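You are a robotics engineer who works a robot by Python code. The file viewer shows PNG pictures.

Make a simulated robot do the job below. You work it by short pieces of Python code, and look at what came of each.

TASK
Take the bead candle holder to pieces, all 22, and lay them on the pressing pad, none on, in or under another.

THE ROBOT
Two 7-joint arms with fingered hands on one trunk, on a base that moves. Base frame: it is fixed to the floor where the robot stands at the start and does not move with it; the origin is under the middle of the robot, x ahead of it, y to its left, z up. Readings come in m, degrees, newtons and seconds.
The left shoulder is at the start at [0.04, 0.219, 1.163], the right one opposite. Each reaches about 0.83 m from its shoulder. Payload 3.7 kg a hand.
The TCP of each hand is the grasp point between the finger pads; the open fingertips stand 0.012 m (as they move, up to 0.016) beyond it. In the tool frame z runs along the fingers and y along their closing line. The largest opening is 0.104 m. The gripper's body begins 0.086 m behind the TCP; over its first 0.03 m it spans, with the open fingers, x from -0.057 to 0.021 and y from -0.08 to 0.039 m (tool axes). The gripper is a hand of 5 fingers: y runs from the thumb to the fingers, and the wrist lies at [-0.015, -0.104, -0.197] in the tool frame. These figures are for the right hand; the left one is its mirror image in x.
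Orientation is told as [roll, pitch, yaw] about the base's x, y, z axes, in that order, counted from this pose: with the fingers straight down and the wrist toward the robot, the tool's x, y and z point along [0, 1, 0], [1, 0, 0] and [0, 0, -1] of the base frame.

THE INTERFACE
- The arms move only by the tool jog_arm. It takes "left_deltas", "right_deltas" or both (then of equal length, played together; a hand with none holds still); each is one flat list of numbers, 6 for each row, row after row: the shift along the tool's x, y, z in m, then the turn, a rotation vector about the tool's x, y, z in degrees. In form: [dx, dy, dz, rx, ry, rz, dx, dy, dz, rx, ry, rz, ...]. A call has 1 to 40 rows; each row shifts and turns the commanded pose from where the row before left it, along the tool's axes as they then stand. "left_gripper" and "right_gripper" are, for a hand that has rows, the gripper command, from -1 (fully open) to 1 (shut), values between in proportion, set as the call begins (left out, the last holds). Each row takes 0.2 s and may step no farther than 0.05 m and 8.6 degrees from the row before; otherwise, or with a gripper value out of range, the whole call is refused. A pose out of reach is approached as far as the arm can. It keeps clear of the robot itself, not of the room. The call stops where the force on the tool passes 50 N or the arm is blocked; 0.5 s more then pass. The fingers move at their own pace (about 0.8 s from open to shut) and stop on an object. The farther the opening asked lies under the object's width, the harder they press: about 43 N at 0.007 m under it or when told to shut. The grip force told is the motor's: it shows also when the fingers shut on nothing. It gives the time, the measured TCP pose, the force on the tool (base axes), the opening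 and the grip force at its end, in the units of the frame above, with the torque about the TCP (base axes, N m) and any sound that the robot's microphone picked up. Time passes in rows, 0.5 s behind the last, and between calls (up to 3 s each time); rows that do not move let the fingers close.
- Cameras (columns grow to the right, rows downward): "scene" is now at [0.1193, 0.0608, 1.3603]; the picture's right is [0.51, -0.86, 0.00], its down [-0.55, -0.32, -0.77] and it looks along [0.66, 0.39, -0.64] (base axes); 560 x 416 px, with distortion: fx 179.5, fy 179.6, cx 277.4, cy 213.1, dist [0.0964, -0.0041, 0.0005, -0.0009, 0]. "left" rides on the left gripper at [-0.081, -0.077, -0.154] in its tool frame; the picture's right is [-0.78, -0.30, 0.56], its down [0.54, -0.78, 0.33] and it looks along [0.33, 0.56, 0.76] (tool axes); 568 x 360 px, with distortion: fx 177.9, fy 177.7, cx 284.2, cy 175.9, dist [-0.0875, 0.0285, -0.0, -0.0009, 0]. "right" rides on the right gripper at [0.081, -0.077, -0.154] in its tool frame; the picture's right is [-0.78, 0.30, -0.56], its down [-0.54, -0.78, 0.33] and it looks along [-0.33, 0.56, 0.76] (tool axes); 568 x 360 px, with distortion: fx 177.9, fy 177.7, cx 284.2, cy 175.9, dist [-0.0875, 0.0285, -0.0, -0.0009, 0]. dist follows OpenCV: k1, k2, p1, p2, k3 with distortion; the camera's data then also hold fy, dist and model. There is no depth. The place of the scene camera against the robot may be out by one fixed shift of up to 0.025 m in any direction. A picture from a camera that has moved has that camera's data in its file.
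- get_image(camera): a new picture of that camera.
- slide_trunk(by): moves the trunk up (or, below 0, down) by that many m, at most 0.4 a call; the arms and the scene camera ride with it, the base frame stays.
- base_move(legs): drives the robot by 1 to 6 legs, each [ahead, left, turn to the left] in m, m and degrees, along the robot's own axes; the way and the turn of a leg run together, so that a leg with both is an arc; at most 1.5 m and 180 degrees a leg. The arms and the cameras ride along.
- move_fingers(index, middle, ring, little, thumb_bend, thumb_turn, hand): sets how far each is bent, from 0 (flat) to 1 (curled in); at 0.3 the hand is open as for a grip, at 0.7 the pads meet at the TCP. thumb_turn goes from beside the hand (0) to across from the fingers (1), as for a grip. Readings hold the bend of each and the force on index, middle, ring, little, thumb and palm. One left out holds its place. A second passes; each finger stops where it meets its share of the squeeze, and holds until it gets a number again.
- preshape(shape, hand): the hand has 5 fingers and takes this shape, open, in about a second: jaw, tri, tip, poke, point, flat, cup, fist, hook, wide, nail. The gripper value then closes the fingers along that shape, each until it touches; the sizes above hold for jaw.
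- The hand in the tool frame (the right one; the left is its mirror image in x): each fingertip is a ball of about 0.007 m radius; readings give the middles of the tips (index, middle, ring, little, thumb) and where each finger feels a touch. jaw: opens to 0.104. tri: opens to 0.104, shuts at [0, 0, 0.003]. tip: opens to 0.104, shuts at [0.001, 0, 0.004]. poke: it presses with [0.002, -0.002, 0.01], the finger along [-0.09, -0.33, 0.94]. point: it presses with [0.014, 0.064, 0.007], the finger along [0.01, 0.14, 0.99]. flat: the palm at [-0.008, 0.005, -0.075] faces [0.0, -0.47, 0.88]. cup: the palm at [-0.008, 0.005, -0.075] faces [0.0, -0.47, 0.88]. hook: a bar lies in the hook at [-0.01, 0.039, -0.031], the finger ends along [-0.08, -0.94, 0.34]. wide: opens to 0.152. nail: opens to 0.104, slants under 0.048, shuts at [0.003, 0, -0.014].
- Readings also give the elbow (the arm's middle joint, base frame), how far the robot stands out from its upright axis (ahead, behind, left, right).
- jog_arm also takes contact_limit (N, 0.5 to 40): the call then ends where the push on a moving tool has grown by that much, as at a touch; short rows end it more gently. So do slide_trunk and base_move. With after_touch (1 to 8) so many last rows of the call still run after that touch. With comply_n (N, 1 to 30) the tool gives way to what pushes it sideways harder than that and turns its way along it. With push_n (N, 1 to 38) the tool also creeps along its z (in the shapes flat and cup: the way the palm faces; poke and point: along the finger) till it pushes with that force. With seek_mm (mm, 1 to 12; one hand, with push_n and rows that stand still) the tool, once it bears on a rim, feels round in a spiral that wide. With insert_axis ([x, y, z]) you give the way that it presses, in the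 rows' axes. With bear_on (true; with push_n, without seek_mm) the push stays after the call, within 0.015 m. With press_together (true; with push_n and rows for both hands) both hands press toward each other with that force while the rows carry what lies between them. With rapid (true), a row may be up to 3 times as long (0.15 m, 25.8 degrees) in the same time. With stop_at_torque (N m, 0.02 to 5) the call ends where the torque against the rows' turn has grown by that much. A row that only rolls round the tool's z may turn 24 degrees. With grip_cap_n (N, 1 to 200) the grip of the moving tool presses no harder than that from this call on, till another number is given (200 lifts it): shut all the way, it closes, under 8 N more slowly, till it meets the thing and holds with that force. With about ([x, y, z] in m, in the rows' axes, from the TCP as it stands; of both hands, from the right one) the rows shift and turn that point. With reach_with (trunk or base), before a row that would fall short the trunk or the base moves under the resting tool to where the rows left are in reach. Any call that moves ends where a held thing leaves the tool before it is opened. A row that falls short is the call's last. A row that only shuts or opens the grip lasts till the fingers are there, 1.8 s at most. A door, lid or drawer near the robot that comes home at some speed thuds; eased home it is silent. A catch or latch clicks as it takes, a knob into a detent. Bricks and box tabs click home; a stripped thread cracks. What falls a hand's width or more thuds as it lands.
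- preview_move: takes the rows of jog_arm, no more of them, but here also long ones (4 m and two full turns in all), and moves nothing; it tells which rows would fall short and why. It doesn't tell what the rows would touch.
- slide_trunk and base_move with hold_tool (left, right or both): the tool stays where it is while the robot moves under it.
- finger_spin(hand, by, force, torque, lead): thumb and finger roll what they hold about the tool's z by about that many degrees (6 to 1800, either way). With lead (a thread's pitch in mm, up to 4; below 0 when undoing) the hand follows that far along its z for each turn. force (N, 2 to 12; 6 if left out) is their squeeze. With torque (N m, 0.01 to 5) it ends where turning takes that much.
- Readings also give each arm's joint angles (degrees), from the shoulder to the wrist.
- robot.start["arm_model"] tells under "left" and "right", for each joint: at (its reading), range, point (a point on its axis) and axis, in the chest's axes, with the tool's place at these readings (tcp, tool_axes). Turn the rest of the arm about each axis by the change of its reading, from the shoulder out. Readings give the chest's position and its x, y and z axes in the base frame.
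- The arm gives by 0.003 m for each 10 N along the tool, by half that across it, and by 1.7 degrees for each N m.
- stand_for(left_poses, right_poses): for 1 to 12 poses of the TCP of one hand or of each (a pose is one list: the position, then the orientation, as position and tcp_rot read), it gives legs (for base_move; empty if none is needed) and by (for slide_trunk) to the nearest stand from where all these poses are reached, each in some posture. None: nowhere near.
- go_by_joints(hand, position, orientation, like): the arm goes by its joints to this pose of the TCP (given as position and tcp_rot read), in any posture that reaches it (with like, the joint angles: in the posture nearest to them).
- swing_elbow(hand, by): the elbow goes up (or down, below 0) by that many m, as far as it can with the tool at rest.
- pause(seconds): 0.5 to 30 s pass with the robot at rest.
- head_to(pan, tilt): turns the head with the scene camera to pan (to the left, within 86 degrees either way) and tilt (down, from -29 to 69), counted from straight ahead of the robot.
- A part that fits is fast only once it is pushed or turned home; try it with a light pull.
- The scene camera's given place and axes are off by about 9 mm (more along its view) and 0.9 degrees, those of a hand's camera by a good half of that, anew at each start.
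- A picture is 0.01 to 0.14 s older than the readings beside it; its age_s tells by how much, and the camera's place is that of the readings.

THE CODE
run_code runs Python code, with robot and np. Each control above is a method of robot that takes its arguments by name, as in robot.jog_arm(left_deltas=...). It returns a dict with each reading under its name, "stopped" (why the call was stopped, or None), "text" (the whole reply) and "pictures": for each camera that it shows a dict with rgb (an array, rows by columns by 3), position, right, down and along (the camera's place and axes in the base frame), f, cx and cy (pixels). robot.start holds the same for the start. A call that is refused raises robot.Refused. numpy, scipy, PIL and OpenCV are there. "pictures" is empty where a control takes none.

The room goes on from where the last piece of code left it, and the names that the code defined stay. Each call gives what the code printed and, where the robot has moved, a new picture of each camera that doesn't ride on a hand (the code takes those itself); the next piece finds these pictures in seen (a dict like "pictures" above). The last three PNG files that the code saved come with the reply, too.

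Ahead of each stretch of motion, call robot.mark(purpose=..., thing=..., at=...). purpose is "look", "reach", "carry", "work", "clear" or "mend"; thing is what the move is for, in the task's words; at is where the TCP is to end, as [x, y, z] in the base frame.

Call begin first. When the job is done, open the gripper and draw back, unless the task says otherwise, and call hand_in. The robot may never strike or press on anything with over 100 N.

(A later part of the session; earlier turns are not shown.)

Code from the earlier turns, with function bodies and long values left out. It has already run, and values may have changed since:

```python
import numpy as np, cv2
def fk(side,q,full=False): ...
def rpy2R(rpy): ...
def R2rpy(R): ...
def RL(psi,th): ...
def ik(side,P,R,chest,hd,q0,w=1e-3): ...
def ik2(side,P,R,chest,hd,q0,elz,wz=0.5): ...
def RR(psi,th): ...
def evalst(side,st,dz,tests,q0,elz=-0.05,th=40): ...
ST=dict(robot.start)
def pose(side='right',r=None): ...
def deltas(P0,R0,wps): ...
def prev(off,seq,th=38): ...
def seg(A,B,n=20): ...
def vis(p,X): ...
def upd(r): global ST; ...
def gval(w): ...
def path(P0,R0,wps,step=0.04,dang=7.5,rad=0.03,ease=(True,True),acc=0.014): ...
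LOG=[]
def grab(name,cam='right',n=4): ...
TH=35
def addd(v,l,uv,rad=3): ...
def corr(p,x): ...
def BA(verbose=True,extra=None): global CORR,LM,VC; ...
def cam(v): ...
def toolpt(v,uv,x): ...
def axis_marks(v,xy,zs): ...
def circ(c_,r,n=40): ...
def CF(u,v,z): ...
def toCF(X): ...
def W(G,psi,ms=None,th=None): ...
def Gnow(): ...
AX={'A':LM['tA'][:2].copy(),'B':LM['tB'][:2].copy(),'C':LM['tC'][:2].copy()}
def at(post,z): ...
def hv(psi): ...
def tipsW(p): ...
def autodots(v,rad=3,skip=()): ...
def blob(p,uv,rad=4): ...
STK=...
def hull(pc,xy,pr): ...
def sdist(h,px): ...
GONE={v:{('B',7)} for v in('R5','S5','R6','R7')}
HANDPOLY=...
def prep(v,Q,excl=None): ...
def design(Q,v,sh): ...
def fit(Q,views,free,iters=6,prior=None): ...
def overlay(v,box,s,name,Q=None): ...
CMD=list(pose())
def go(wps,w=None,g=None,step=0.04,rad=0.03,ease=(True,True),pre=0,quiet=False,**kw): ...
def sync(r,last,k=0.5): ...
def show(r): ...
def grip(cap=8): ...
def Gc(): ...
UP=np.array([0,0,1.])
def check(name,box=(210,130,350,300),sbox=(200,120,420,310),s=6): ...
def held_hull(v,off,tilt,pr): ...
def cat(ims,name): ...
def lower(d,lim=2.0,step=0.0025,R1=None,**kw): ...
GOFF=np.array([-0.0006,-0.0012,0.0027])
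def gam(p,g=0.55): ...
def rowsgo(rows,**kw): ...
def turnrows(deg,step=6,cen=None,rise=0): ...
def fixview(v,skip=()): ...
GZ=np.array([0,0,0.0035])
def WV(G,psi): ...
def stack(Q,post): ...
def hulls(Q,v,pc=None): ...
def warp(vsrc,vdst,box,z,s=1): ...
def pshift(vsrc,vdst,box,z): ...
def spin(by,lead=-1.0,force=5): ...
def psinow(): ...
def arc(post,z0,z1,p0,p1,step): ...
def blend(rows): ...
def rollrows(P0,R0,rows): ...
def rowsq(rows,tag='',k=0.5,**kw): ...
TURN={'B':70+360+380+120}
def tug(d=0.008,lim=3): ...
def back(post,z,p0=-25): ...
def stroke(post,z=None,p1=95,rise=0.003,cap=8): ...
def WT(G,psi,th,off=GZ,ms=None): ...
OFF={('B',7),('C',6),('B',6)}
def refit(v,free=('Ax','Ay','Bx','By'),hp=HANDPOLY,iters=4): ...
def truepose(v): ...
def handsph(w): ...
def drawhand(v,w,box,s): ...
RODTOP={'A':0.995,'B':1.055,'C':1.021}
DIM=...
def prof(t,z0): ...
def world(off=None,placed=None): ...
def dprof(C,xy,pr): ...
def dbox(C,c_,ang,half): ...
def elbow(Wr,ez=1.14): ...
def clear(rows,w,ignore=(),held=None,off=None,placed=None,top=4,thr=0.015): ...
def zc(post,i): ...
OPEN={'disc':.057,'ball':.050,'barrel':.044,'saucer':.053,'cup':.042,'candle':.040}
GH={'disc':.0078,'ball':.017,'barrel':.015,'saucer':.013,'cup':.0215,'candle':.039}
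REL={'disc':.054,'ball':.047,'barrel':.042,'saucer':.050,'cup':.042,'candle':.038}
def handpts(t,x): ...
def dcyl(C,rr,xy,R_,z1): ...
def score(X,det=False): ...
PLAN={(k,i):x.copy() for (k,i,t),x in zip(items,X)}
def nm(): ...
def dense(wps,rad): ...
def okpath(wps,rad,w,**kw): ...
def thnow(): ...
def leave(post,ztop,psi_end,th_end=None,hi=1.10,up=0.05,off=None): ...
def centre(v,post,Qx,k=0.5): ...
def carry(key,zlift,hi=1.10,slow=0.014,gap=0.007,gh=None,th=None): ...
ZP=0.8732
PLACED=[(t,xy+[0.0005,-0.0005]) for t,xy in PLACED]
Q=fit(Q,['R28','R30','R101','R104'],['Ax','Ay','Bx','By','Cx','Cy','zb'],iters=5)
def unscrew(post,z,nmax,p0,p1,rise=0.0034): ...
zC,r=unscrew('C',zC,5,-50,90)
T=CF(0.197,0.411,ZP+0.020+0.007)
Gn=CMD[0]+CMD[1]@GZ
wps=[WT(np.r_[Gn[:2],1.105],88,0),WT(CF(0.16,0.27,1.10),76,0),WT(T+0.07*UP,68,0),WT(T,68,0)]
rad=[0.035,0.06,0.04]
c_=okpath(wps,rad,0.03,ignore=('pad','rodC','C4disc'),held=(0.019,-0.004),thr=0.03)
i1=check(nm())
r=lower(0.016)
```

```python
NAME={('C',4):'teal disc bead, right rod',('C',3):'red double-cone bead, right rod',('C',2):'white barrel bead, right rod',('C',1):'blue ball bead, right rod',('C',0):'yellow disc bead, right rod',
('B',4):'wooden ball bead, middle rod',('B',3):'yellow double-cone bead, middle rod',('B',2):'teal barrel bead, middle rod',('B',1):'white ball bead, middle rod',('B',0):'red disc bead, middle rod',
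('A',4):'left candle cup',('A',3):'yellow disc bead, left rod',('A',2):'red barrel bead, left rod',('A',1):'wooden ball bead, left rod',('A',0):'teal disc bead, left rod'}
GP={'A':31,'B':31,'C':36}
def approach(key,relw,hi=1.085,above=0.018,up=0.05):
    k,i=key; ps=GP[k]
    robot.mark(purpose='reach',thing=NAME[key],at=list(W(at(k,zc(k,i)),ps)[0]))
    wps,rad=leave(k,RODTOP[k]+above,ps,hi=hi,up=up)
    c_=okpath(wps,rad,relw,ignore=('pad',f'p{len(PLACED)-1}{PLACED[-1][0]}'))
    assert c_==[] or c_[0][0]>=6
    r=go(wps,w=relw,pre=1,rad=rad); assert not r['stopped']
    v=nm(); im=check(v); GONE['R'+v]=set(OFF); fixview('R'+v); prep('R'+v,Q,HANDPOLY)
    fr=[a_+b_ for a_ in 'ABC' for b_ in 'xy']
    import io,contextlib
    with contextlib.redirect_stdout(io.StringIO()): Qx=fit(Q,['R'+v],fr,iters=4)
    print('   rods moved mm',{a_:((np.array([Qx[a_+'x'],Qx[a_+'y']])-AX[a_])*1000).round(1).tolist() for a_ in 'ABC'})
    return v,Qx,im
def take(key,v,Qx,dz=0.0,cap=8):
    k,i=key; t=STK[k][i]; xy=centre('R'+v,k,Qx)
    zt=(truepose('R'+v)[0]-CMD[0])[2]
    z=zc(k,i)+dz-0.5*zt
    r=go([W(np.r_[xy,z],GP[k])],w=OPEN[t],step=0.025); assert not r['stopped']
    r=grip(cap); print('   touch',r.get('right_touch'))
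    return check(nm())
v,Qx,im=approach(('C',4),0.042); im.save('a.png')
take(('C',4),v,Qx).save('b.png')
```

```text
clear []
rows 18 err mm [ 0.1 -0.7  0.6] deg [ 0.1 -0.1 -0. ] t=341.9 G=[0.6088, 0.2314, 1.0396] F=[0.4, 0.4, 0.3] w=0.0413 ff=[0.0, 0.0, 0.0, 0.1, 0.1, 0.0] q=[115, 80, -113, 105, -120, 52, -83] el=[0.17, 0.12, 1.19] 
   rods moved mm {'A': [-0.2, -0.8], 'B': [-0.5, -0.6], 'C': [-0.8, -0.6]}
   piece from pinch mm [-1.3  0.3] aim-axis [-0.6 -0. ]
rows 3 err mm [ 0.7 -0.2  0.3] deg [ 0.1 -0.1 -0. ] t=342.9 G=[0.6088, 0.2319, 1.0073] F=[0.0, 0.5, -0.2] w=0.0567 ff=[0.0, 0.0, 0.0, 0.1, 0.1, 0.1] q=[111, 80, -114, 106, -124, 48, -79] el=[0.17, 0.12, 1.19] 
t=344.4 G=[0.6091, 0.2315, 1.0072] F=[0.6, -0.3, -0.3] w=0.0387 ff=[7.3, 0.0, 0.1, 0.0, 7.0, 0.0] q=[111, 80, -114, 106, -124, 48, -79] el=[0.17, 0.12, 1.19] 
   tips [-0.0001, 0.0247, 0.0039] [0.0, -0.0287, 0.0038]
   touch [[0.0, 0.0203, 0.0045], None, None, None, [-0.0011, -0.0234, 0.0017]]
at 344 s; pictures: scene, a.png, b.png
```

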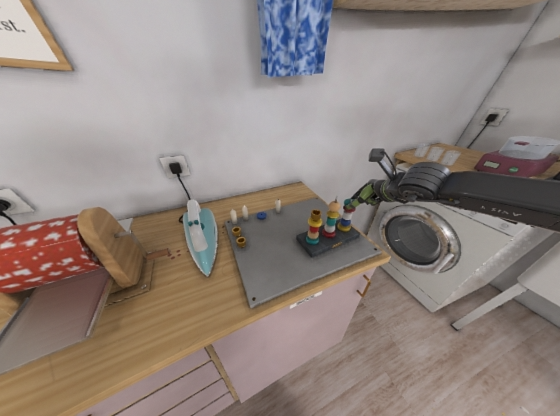

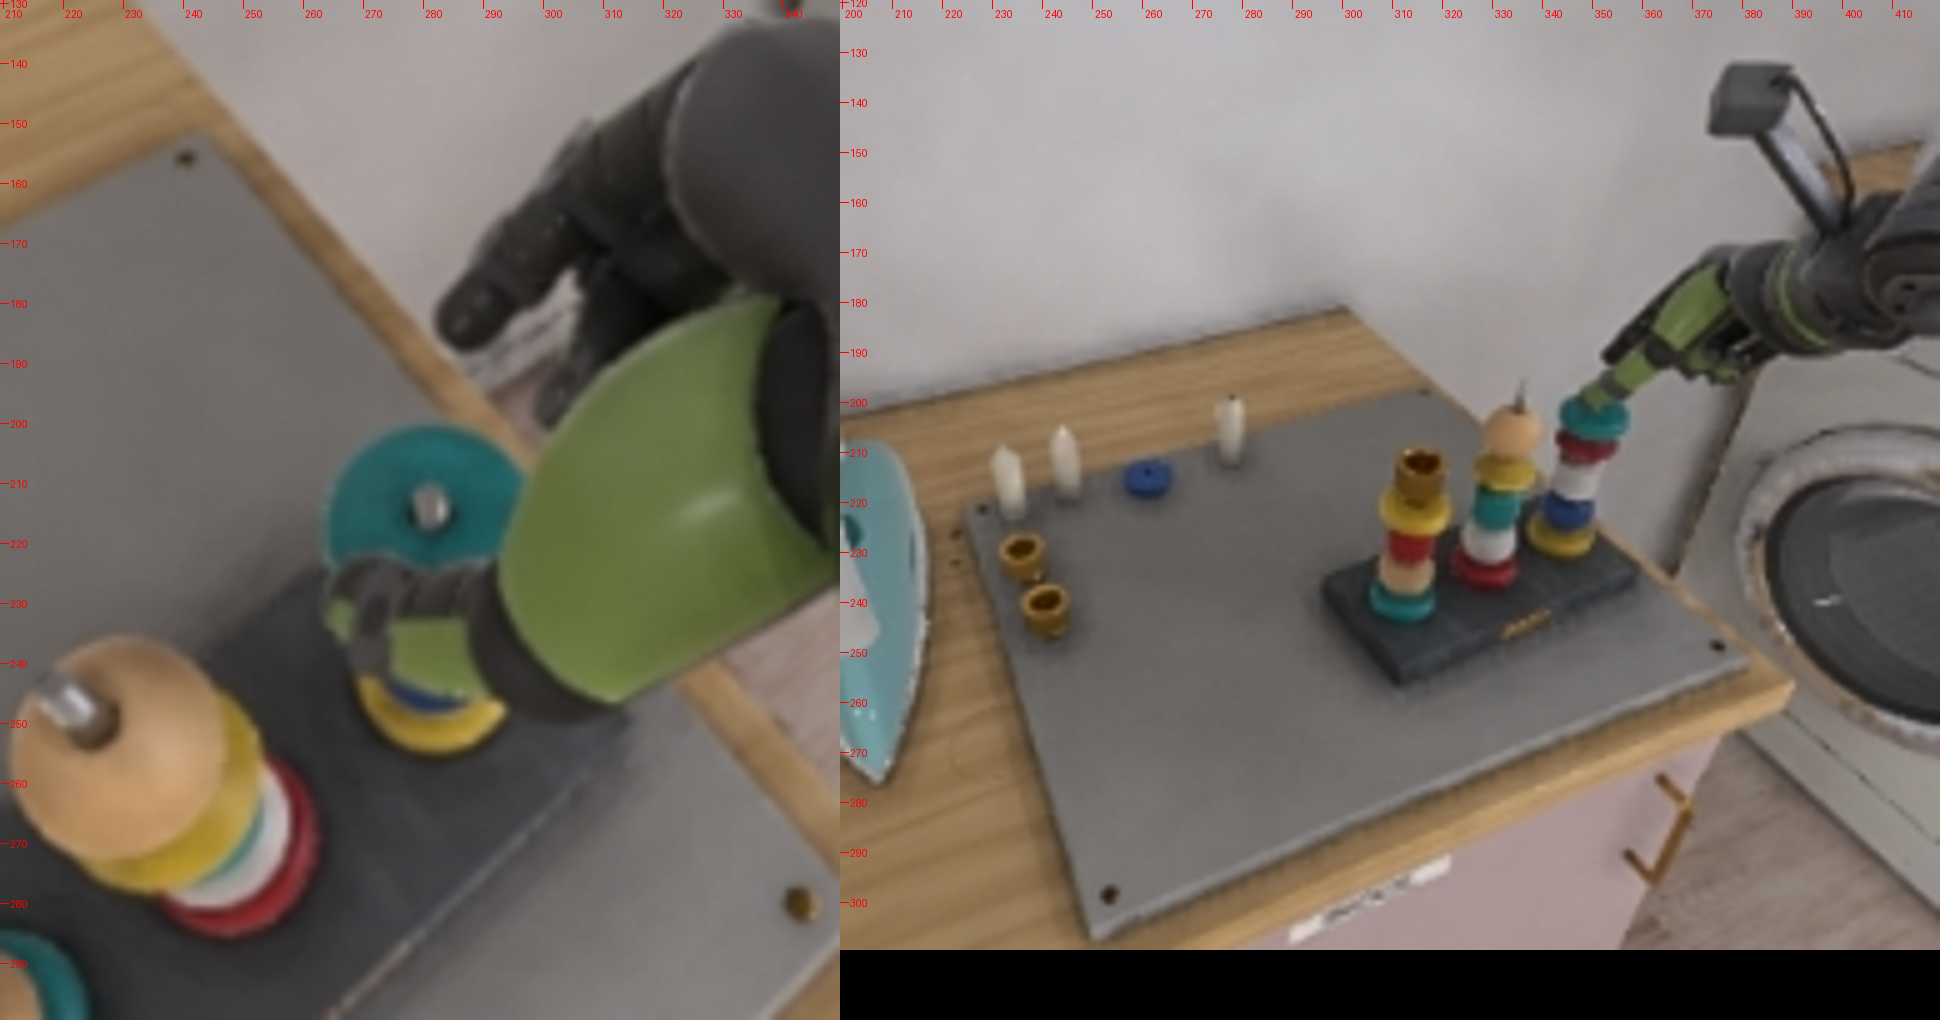

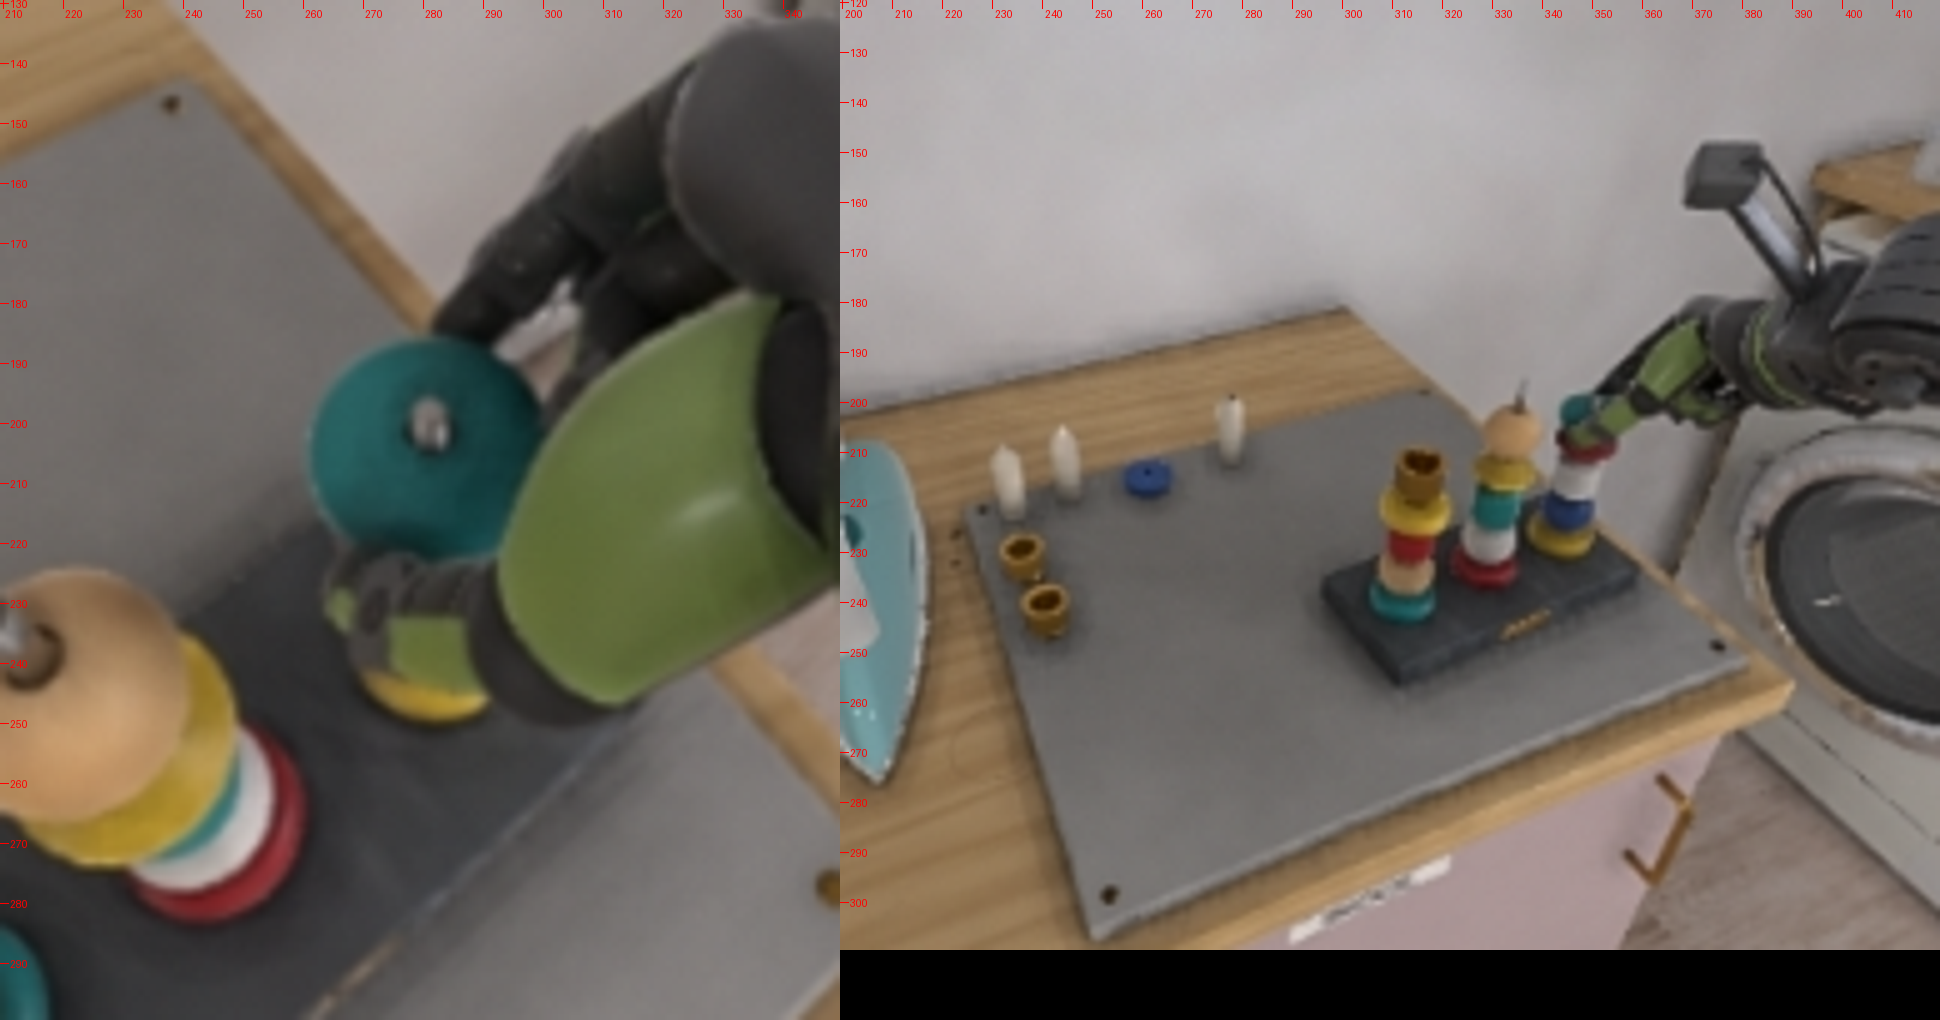

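```python
import inspect
print(PLAN); print(PLACED); print(OFF); print(DIM); print(OPEN); print(GH); print(Gc(), Gnow(), psinow(), thnow())
```

```text
{('A', 5): array([ 0.328,  0.218, 18.   ]), ('C', 5): array([ 0.197,  0.411, 68.   ]), ('C', 4): array([ 0.26919856,  0.34926538, 41.82458643]), ('C', 3): array([ 0.26061168,  0.27712727, 30.44328015]), ('C', 2): array([0.26510665, 0.19819566, 5.18902593]), ('C', 1): array([ 0.20476932,  0.34969273, 41.85451181]), ('C', 0): array([ 0.14295928,  0.40811063, 29.95397014]), ('B', 4): array([0.19754497, 0.27641329, 5.02149085]), ('B', 3): array([ 0.07659691,  0.40722818, 27.81594434]), ('B', 2): array([1.70712698e-02, 4.12978068e-01, 2.16490176e+01]), ('B', 1): array([ 0.14565945,  0.34457494, 41.77801215]), ('B', 0): array([ 0.11610591,  0.29100716, 21.94745691]), ('A', 4): array([ 0.07182528,  0.34951561, 59.99258069]), ('A', 3): array([0.02074413, 0.24215012, 5.66996791]), ('A', 2): array([1.56303567e-02, 3.53378004e-01, 3.22135140e+01]), ('A', 1): array([ 0.05101451,  0.29348783, 38.97529446]), ('A', 0): array([ 0.02124699,  0.08214631, 11.85317571])}
[('candle', array([0.7962761 , 0.61597887])), ('candle', array([0.80431763, 0.56552757])), ('cup', array([0.72025397, 0.61242428])), ('disc', array([0.80091035, 0.4988613 ])), ('candle', array([0.81070556, 0.42472273])), ('cup', array([0.65747079, 0.60376356]))]
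{('B', 6), ('C', 5), ('A', 5), ('B', 5), ('B', 7), ('C', 6)}
{'disc': (0.0225, 0.013), 'ball': (0.0182, 0.034), 'barrel': (0.0148, 0.03), 'saucer': (0.02, 0.026), 'cup': (0.0156, 0.031), 'candle': (0.0106, 0.068)}
{'disc': 0.057, 'ball': 0.05, 'barrel': 0.044, 'saucer': 0.053, 'cup': 0.042, 'candle': 0.04}
{'disc': 0.0078, 'ball': 0.017, 'barrel': 0.015, 'saucer': 0.013, 'cup': 0.0215, 'candle': 0.039}
[0.60863772 0.23185549 1.00721185] [0.6091005  0.23150516 1.00724785] 35.97119950629144 35.130000000678955
at 344 s; pictures: none, as the robot has not moved
```

```python
def put(key,zlift,hi=1.10,slow=0.014,gh=None,th=None,minclr=4,dry=False,wmin=None):
    t=STK[key[0]][key[1]]
    wps,rad,T=carry(key,zlift,hi=hi,slow=slow,gh=gh,th=th)
    OFF.add(key)
    w0=ST['right_width']
    c_=okpath(wps,rad,w0,ignore=('pad',),held=(DIM[t][0],DIM[t][1]/2))
    if dry:
        print(len(path(CMD[0],CMD[1],wps,step=0.04,rad=rad,ease=(True,True))))
        return wps,rad,T
    robot.mark(purpose='carry',thing=NAME[key],at=list(wps[-1][0]))
    r=go(wps,rad=rad); assert not r['stopped']
    assert abs(r['right_width']-w0)<0.004,(r['right_width'],w0)
    r=lower(0.016)
    PLACED.append((t,Gnow()[:2])); print('   placed at',toCF(Gnow()).round(4),'h',round(Gnow()[2]-ZP,4))
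    return r
wps,rad,T=put(('C',4),1.075,dry=True)
```

```text
   clear [(-16, 'rodC', 'held'), (4, 'C3saucer', 'held')]
18
at 344 s; pictures: none, as the robot has not moved
```

```python
r=put(('C',4),1.075)
check(nm()).save('a.png')
```

```text
clear [(-16, 'rodC', 'held'), (4, 'C3saucer', 'held')]
rows 18 err mm [ 0.1  0.4 -2.8] deg [-0.   0.2  0.3] t=349.1 G=[0.7384, 0.55, 0.8852] F=[1.1, 0.0, -0.2] w=0.0373 ff=[7.2, 0.0, 0.0, 0.1, 7.1, 0.0] q=[90, 23, -114, 78, -140, 52, -42] el=[0.4, 0.32, 1.16] 
STOP: stopped in row 4 (right hand): the force on the tool changed by as much as was asked; the commanded pose now l t=350.5 G=[0.7366, 0.5502, 0.8823] F=[-1.0, -0.9, 1.2] w=0.0369 ff=[6.7, 0.0, 0.0, 0.0, 7.9, 0.0] q=[89, 23, -114, 77, -141, 51, -42] el=[0.4, 0.32, 1.16] 
   placed at [0.2675 0.35   0.8823] h 0.0091
at 350 s; pictures: scene, a.png
```

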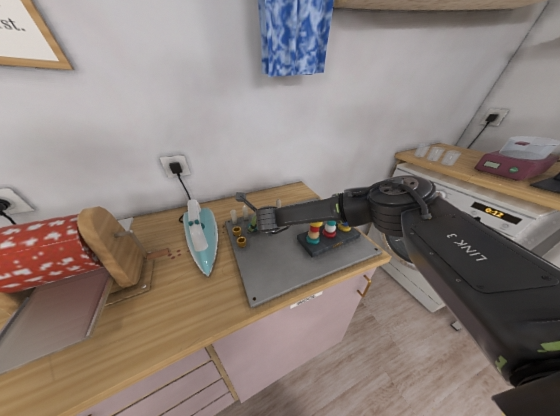

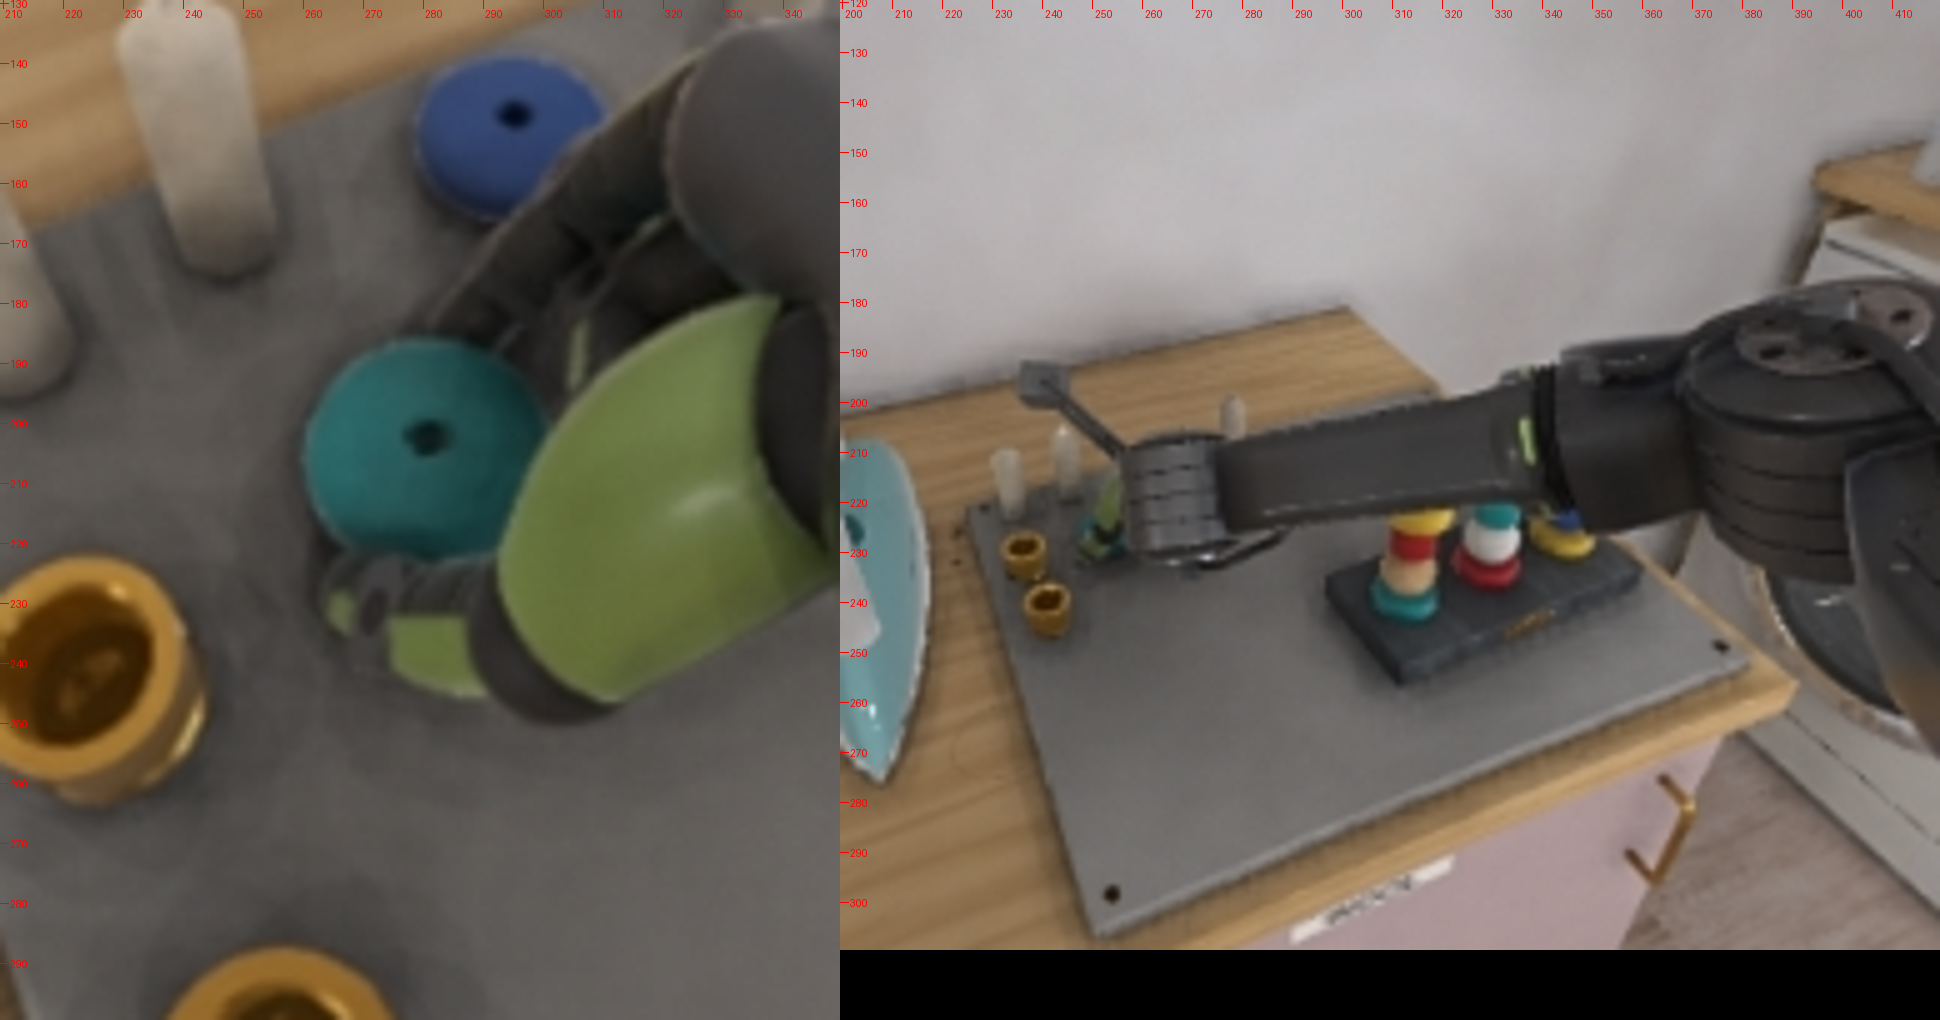

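```python
v,Qx,im=approach(('C',3),REL['disc']); im.save('a.png')
```

```text
clear []
rows 17 err mm [-0.7  1.4  0. ] deg [ 0.1 -0.3 -0.2] t=355.5 G=[0.608, 0.2335, 1.039] F=[0.7, -0.5, 0.0] w=0.0535 ff=[0.1, 0.1, 0.1, 0.1, 0.0, 0.0] q=[112, 80, -110, 106, -120, 53, -82] el=[0.17, 0.12, 1.19] 
   rods moved mm {'A': [0.1, -0.5], 'B': [-0.3, -0.2], 'C': [-0.4, -0.3]}
at 355 s; pictures: scene, a.png
```

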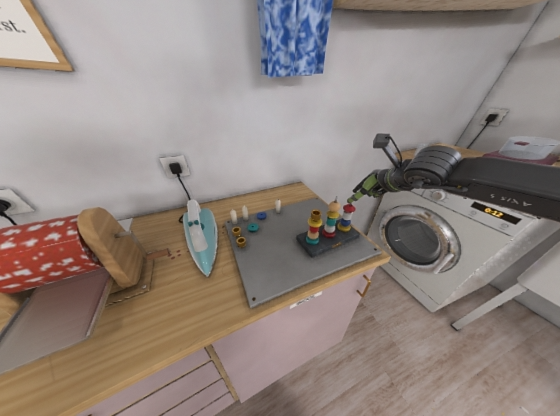

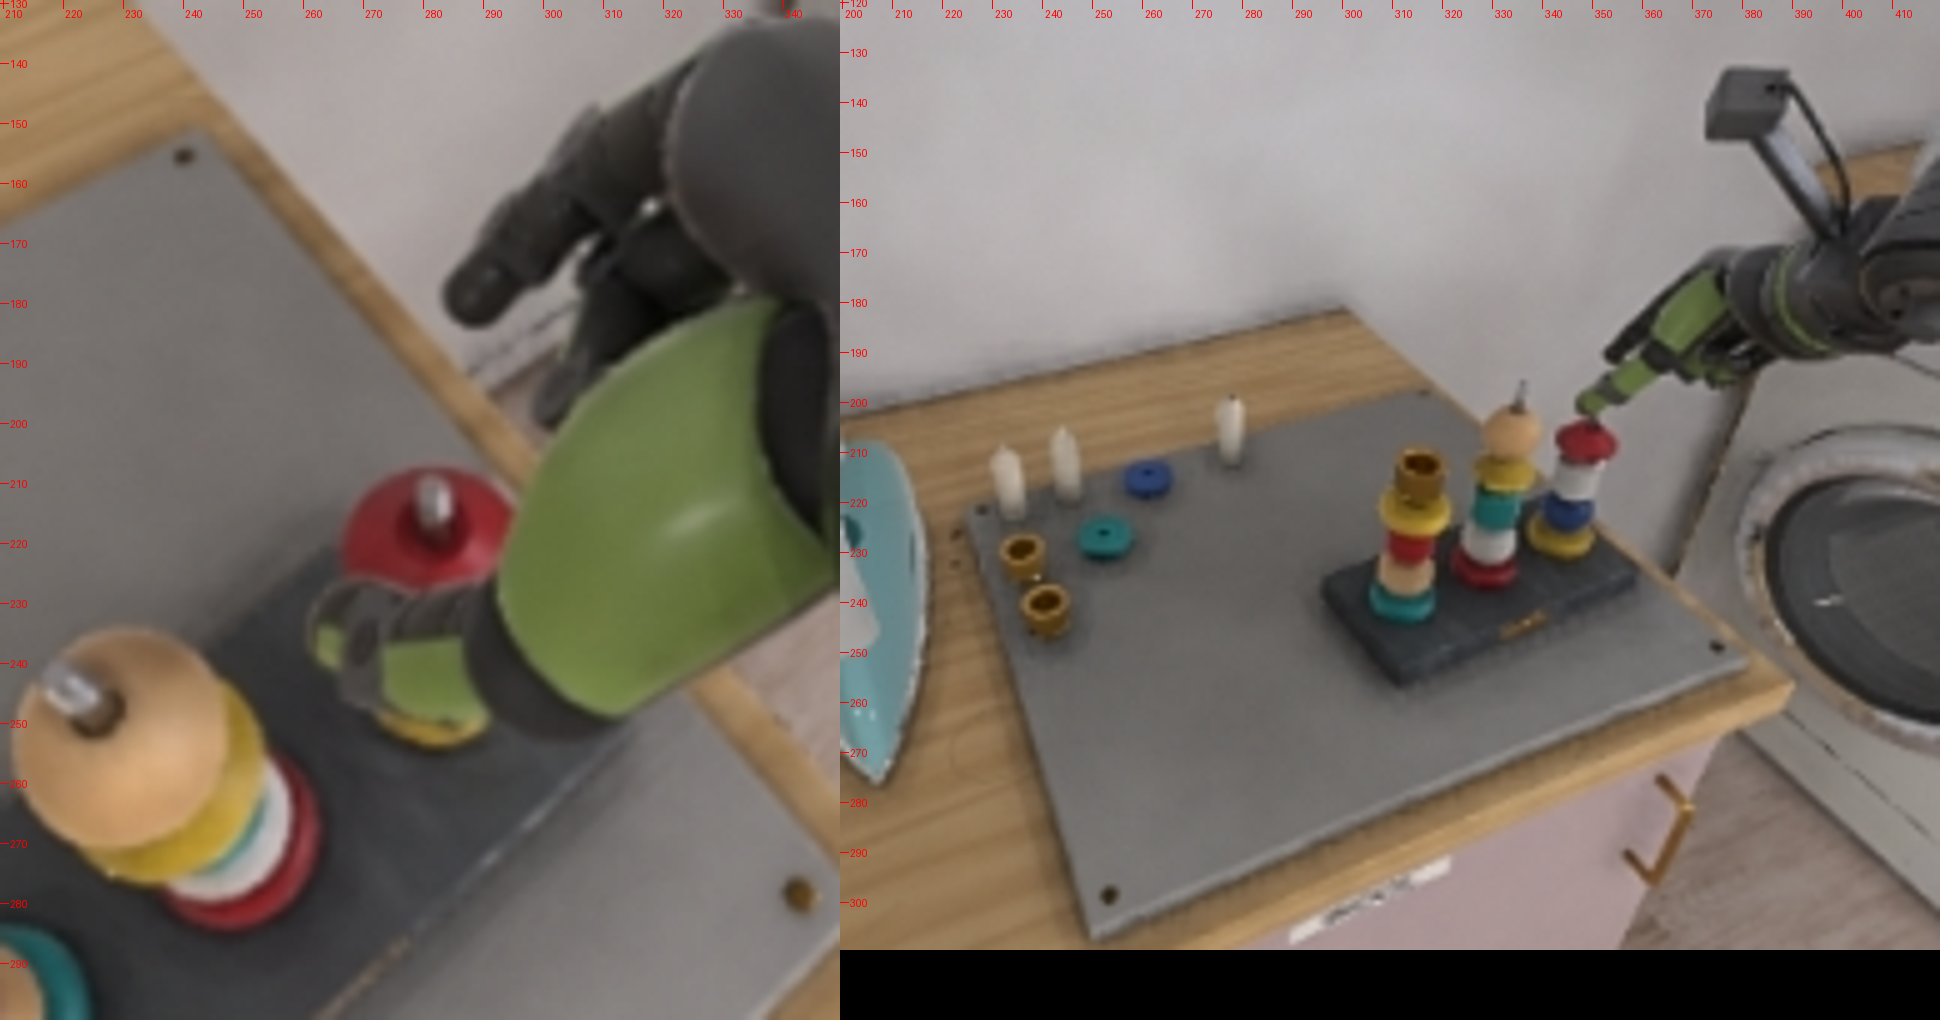

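```python
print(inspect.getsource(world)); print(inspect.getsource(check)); print({k:(round(x,4) if isinstance(x,float) else x) for k,x in Q.items()})
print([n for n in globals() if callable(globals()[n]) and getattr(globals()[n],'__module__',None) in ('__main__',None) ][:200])
from PIL import Image
ims=[robot.get_image(camera='scene')['pictures']['scene']['rgb'].astype(float) for _ in range(6)]
a=np.mean(ims,0)[190:245,300:365]
Image.fromarray(np.clip(a*1.3,0,255).astype(np.uint8)).resize((65*16,55*16),Image.BICUBIC).save('a.png')
```

```text
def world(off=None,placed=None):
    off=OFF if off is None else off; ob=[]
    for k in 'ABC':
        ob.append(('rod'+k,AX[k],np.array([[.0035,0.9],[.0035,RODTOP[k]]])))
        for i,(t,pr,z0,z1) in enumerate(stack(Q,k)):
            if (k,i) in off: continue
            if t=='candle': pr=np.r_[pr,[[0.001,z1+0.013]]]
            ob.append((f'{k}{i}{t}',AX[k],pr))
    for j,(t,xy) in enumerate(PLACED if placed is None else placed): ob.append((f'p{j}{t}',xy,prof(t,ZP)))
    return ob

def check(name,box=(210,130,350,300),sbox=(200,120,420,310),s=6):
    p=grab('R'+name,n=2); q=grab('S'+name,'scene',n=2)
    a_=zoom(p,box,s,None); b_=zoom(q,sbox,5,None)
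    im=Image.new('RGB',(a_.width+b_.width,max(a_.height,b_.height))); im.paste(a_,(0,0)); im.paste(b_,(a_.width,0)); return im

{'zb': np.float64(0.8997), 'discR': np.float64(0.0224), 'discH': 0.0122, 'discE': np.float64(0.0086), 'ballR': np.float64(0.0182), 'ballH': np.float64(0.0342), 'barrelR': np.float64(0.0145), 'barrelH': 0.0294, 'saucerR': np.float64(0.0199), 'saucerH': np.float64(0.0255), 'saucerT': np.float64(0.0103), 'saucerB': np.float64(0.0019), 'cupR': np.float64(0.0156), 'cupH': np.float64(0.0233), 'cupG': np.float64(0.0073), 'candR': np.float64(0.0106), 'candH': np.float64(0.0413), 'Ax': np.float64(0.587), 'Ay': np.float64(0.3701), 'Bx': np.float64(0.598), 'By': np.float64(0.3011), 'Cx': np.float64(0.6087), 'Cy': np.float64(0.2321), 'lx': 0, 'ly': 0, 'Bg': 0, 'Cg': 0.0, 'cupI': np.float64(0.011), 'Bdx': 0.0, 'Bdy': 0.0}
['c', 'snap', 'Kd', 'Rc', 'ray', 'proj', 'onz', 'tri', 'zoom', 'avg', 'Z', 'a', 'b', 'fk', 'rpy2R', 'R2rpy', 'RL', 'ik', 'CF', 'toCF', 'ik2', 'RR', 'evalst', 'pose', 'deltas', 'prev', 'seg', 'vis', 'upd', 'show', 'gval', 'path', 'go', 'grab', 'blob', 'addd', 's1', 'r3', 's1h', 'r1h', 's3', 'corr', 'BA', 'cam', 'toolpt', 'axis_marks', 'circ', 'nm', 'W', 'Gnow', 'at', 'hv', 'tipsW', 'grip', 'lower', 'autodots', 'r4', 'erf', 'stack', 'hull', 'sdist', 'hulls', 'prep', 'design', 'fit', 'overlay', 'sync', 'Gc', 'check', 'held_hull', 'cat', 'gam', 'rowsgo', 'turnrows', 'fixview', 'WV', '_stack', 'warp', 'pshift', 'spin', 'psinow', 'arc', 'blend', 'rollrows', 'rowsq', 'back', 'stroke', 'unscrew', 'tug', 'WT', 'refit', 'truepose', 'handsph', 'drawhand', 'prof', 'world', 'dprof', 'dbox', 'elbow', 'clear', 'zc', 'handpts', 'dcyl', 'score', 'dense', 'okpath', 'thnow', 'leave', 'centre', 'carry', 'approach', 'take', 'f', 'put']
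at 355 s; pictures: a.png
```

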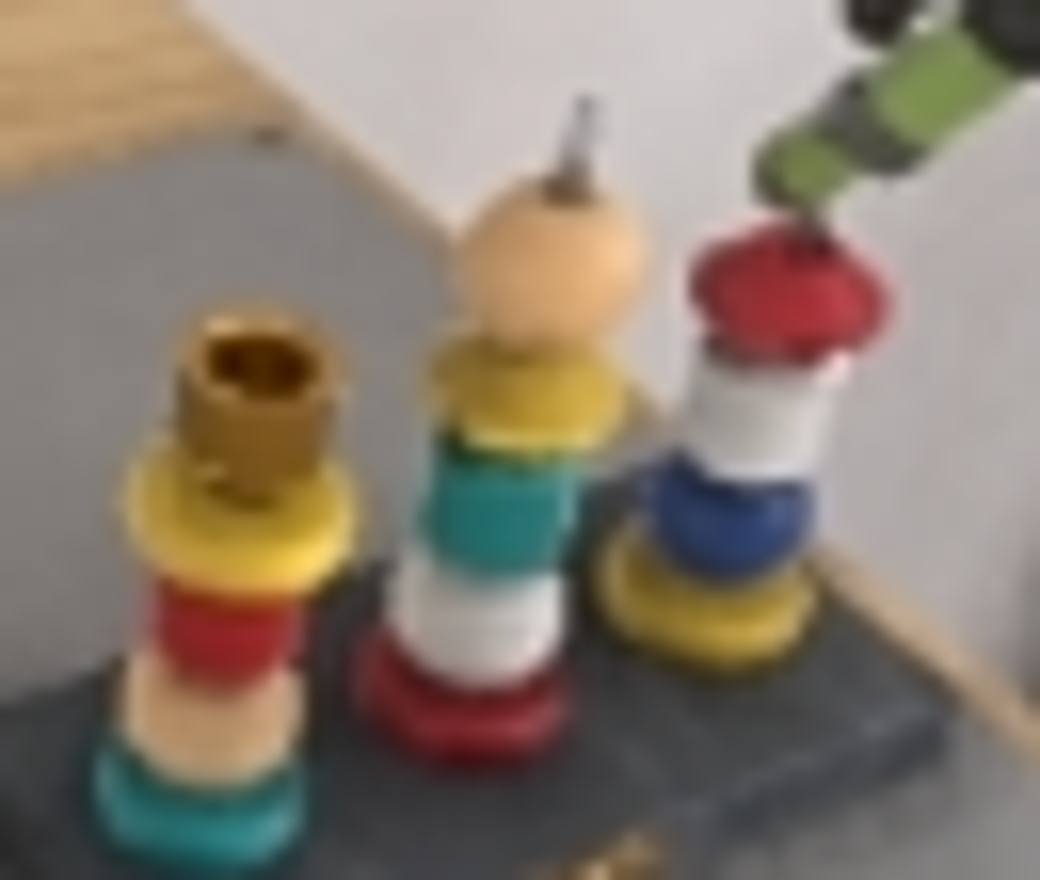

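```python
print(GOFF,GZ,TH); print(ST.keys()); print({k:ST[k] for k in ST if 'right' in k}); print(CMD[1].round(3))
print(stack(Q,'C')[3])
for r_ in LOG[-6:]: print(r_.get('right_touch'),r_['right_width'])
```

```text
[-0.0006 -0.0012  0.0027] [0.     0.     0.0035] 35
dict_keys(['stopped', 'text', 'clock', 'left_position', 'left_tcp_rot', 'left_force', 'left_torque', 'left_width', 'left_gripper_force', 'left_shape', 'left_bend', 'left_finger forces', 'left_fingertips', 'left_joint angles', 'left_elbow', 'right_position', 'right_tcp_rot', 'right_force', 'right_torque', 'right_width', 'right_gripper_force', 'right_shape', 'right_bend', 'right_finger forces', 'right_fingertips', 'right_joint angles', 'right_elbow', 'trunk travel left (down, up)', 'robot x, y, heading', 'stands out', 'chest position', 'chest axes', 'head pan, tilt', 'pictures', 'arm_model', "right joints allow a turn about the tool's z of", 'left_mean force', 'right_mean force', 'right_touch', 'stopped in row 7 (right hand)', 'stopped in row 2 (right hand)', 'stopped in row 8 (right hand)', 'stopped in row 10 (right hand)', 'fingers rolled', 'strokes', 'stopped in row 3 (right hand)', 'stopped in row 6 (right hand)', 'stopped in row 5 (right hand)', 'stopped in row 4 (right hand)'])
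{'right_position': [0.608, 0.2319, 1.0416], 'right_tcp_rot': [35.3, -0.1, -48.6], 'right_force': [0.7, -0.5, 0.0], 'right_torque': [0.0, 0.0, -0.01], 'right_width': 0.0535, 'right_gripper_force': 0.1, 'right_shape': 'tip', 'right_bend': [0.49, 0.93, 0.95, 0.96, 0.5, 1.0], 'right_finger forces': [0.1, 0.1, 0.1, 0.1, 0.0, 0.0], 'right_fingertips': [[0.0004, 0.0344, 0.0033], [-0.0071, -0.0046, -0.0472], [-0.0252, -0.007, -0.0553], [-0.0366, -0.0077, -0.0622], [-0.0008, -0.0338, 0.003]], 'right_joint angles': [111.5, 80.1, -109.5, 105.8, -120.5, 52.9, -82.3], 'right_elbow': [0.1695, 0.1183, 1.1875], "right joints allow a turn about the tool's z of": [290.0, -40.0], 'right_mean force': [0.09, -0.09, 0.06], 'right_touch': [[0.0001, 0.0198, 0.005], None, None, None, [-0.0023, -0.0238, 0.0041]], 'stopped in row 7 (right hand)': "the force on the tool changed by as much as was asked; the commanded pose now lies on the row's line, as far along as the tool got", 'stopped in row 2 (right hand)': "the force on the tool changed by as much as was asked; the commanded pose now lies on the row's line, as far along as the tool got", 'stopped in row 8 (right hand)': "the force on the tool changed by as much as was asked; the commanded pose now lies on the row's line, as far along as the tool got", 'stopped in row 10 (right hand)': "the force on the tool changed by as much as was asked; the commanded pose now lies on the row's line, as far along as the tool got", 'stopped in row 3 (right hand)': "the force on the tool changed by as much as was asked; the commanded pose now lies on the row's line, as far along as the tool got", 'stopped in row 6 (right hand)': "the force on the tool changed by as much as was asked; the commanded pose now lies on the row's line, as far along as the tool got",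 'stopped in row 5 (right hand)': "the force on the tool changed by as much as was asked; the commanded pose now lies on the row's line, as far along as the tool got", 'stopped in row 4 (right hand)': "the force on the tool changed by as much as was asked; the commanded pose now lies on the row's line, as far along as the tool got"}
[[ 0.612  0.663  0.432]
 [ 0.542 -0.749  0.381]
 [ 0.576  0.001 -0.818]]
('saucer', array([[0.01025098, 0.97548413],
       [0.01988601, 0.98635865],
       [0.01988601, 0.99015503],
       [0.01025098, 1.00102954]]), np.float64(0.9754841347546613), np.float64(1.0010295391747186))
None 0.0413
None 0.0567
[[0.0, 0.0203, 0.0045], None, None, None, [-0.0011, -0.0234, 0.0017]] 0.0387
[[0.0, 0.021, 0.0046], None, None, None, [-0.0007, -0.0235, 0.0025]] 0.0373
[[0.0001, 0.0198, 0.005], None, None, None, [-0.0023, -0.0238, 0.0041]] 0.0369
None 0.0535
at 355 s; pictures: none, as the robot has not moved
```

```python
take(('C',3),v,Qx,dz=-0.0005).save('a.png')
```

```text
piece from pinch mm [ 0.2 -1.1] aim-axis [-0.1 -0.2]
rows 4 err mm [ 0.8 -0.3 -2.4] deg [-0.3 -0.1 -0.1] t=356.6 G=[0.6094, 0.2316, 0.9851] F=[0.3, -0.1, 0.5] w=0.0529 ff=[0.0, 0.0, 0.0, 0.0, 0.0, 0.0] q=[110, 79, -117, 106, -128, 46, -75] el=[0.17, 0.12, 1.19] 
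t=358.1 G=[0.6094, 0.2318, 0.9851] F=[-0.2, 0.1, 0.2] w=0.0333 ff=[8.0, 0.0, 0.0, 0.0, 7.6, 0.0] q=[110, 79, -117, 106, -128, 46, -75] el=[0.17, 0.12, 1.19] 
   tips [0.0009, 0.0231, 0.0043] [-0.0001, -0.026, 0.0036]
   touch [[-0.0014, 0.0179, 0.0025], None, None, None, [-0.0014, -0.0207, 0.002]]
at 358 s; pictures: scene, a.png
```

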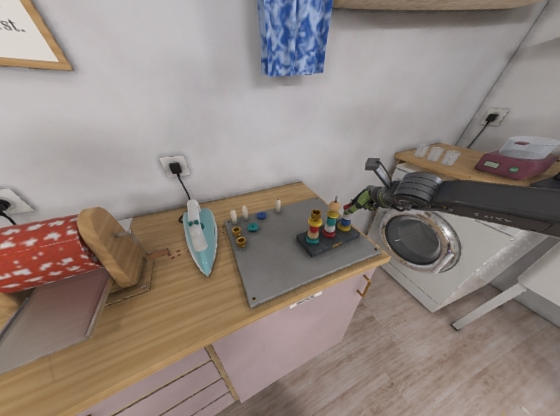

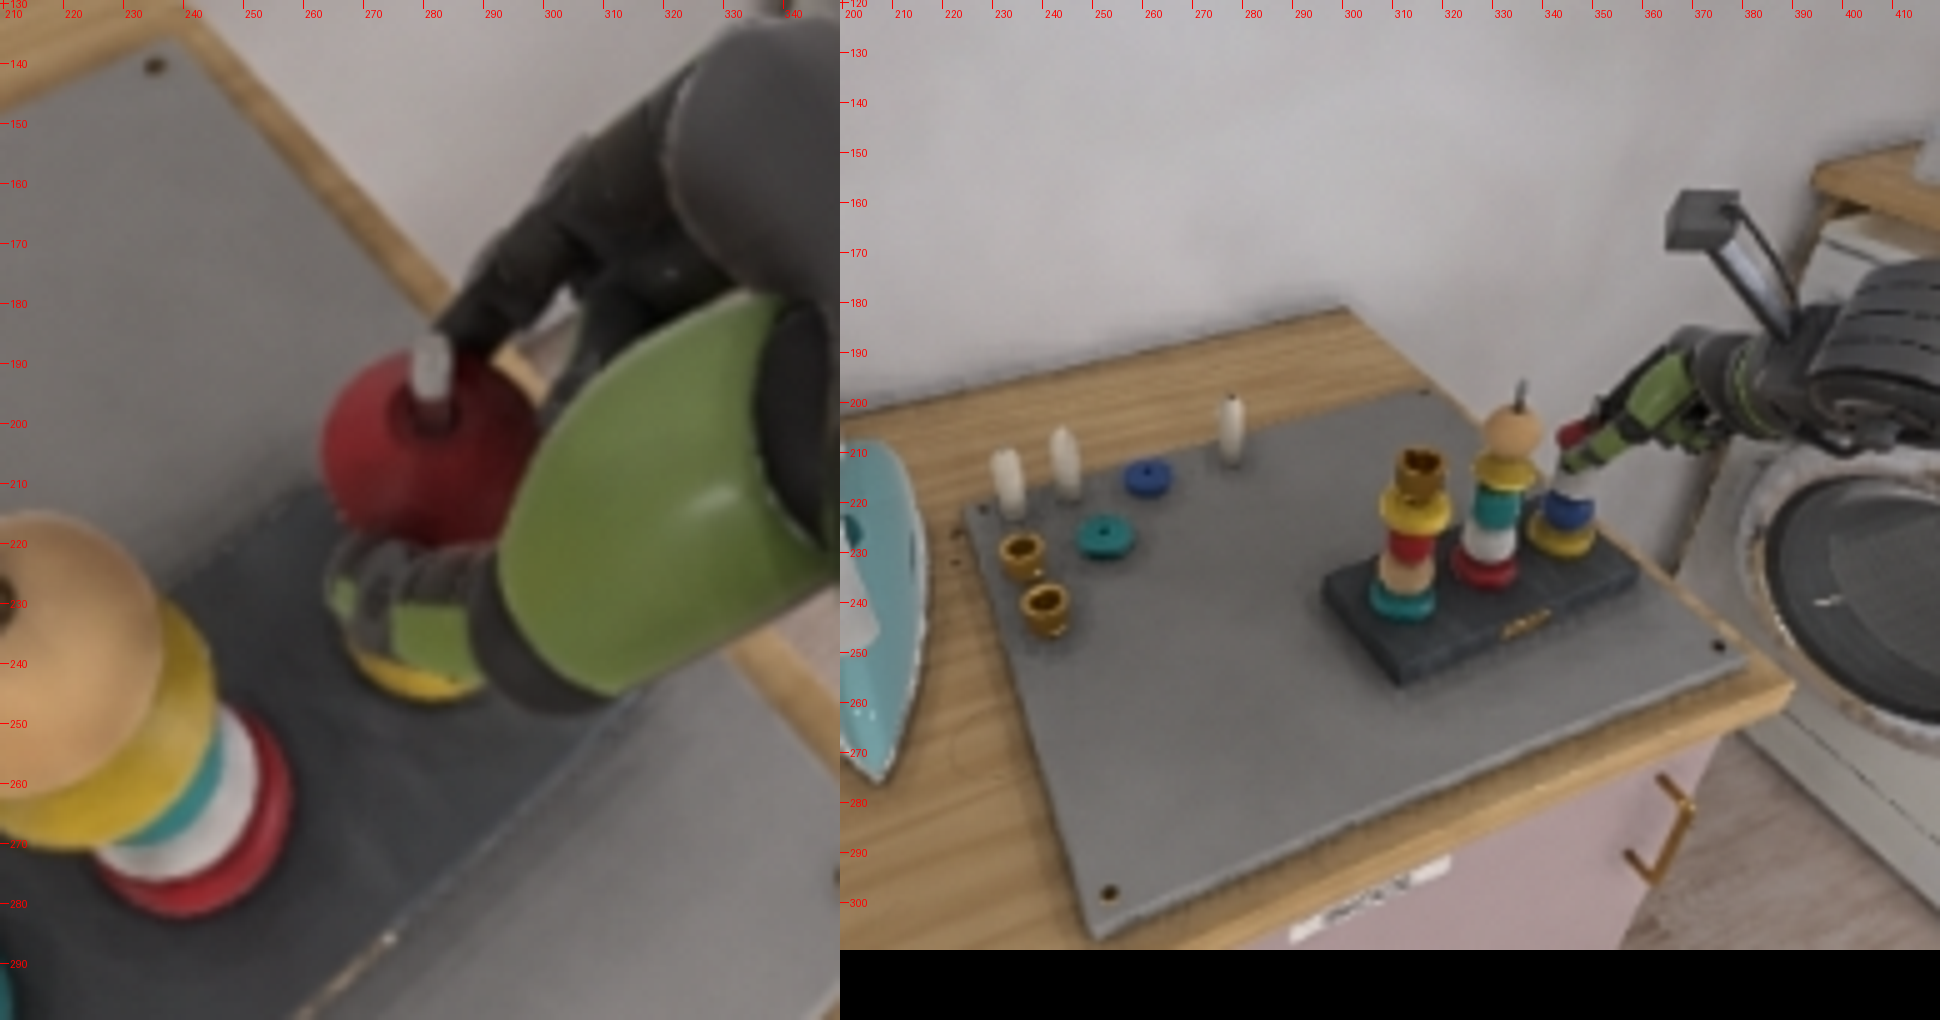

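```python
r=put(('C',3),1.075,gh=0.012)
check(nm()).save('a.png')
```

```text
clear [(-23, 'rodC', 'held')]
rows 18 err mm [-3.4 -6.1 70. ] deg [-0.2  0.3  0. ] STOP: stopped in row 17 (right hand): the held thing left the tool; the commanded pose is now the measured one t=361.8 G=[0.7335, 0.4709, 0.9622] F=[-0.7, 0.3, 0.6] w=0.0103 ff=[0.0, 0.0, 0.0, 0.0, 0.0, 0.0] q=[99, 32, -113, 85, -133, 62, -42] el=[0.38, 0.28, 1.2] [('heard', 'thud')]
Traceback (most recent call last):
  File "code80", line 1, in <module>
    r=put(('C',3),1.075,gh=0.012)
  File "code74", line 11, in put
    r=go(wps,rad=rad); assert not r['stopped']
                              ^^^^^^^^^^^^^^^^
AssertionError
at 362 s; pictures: scene
```

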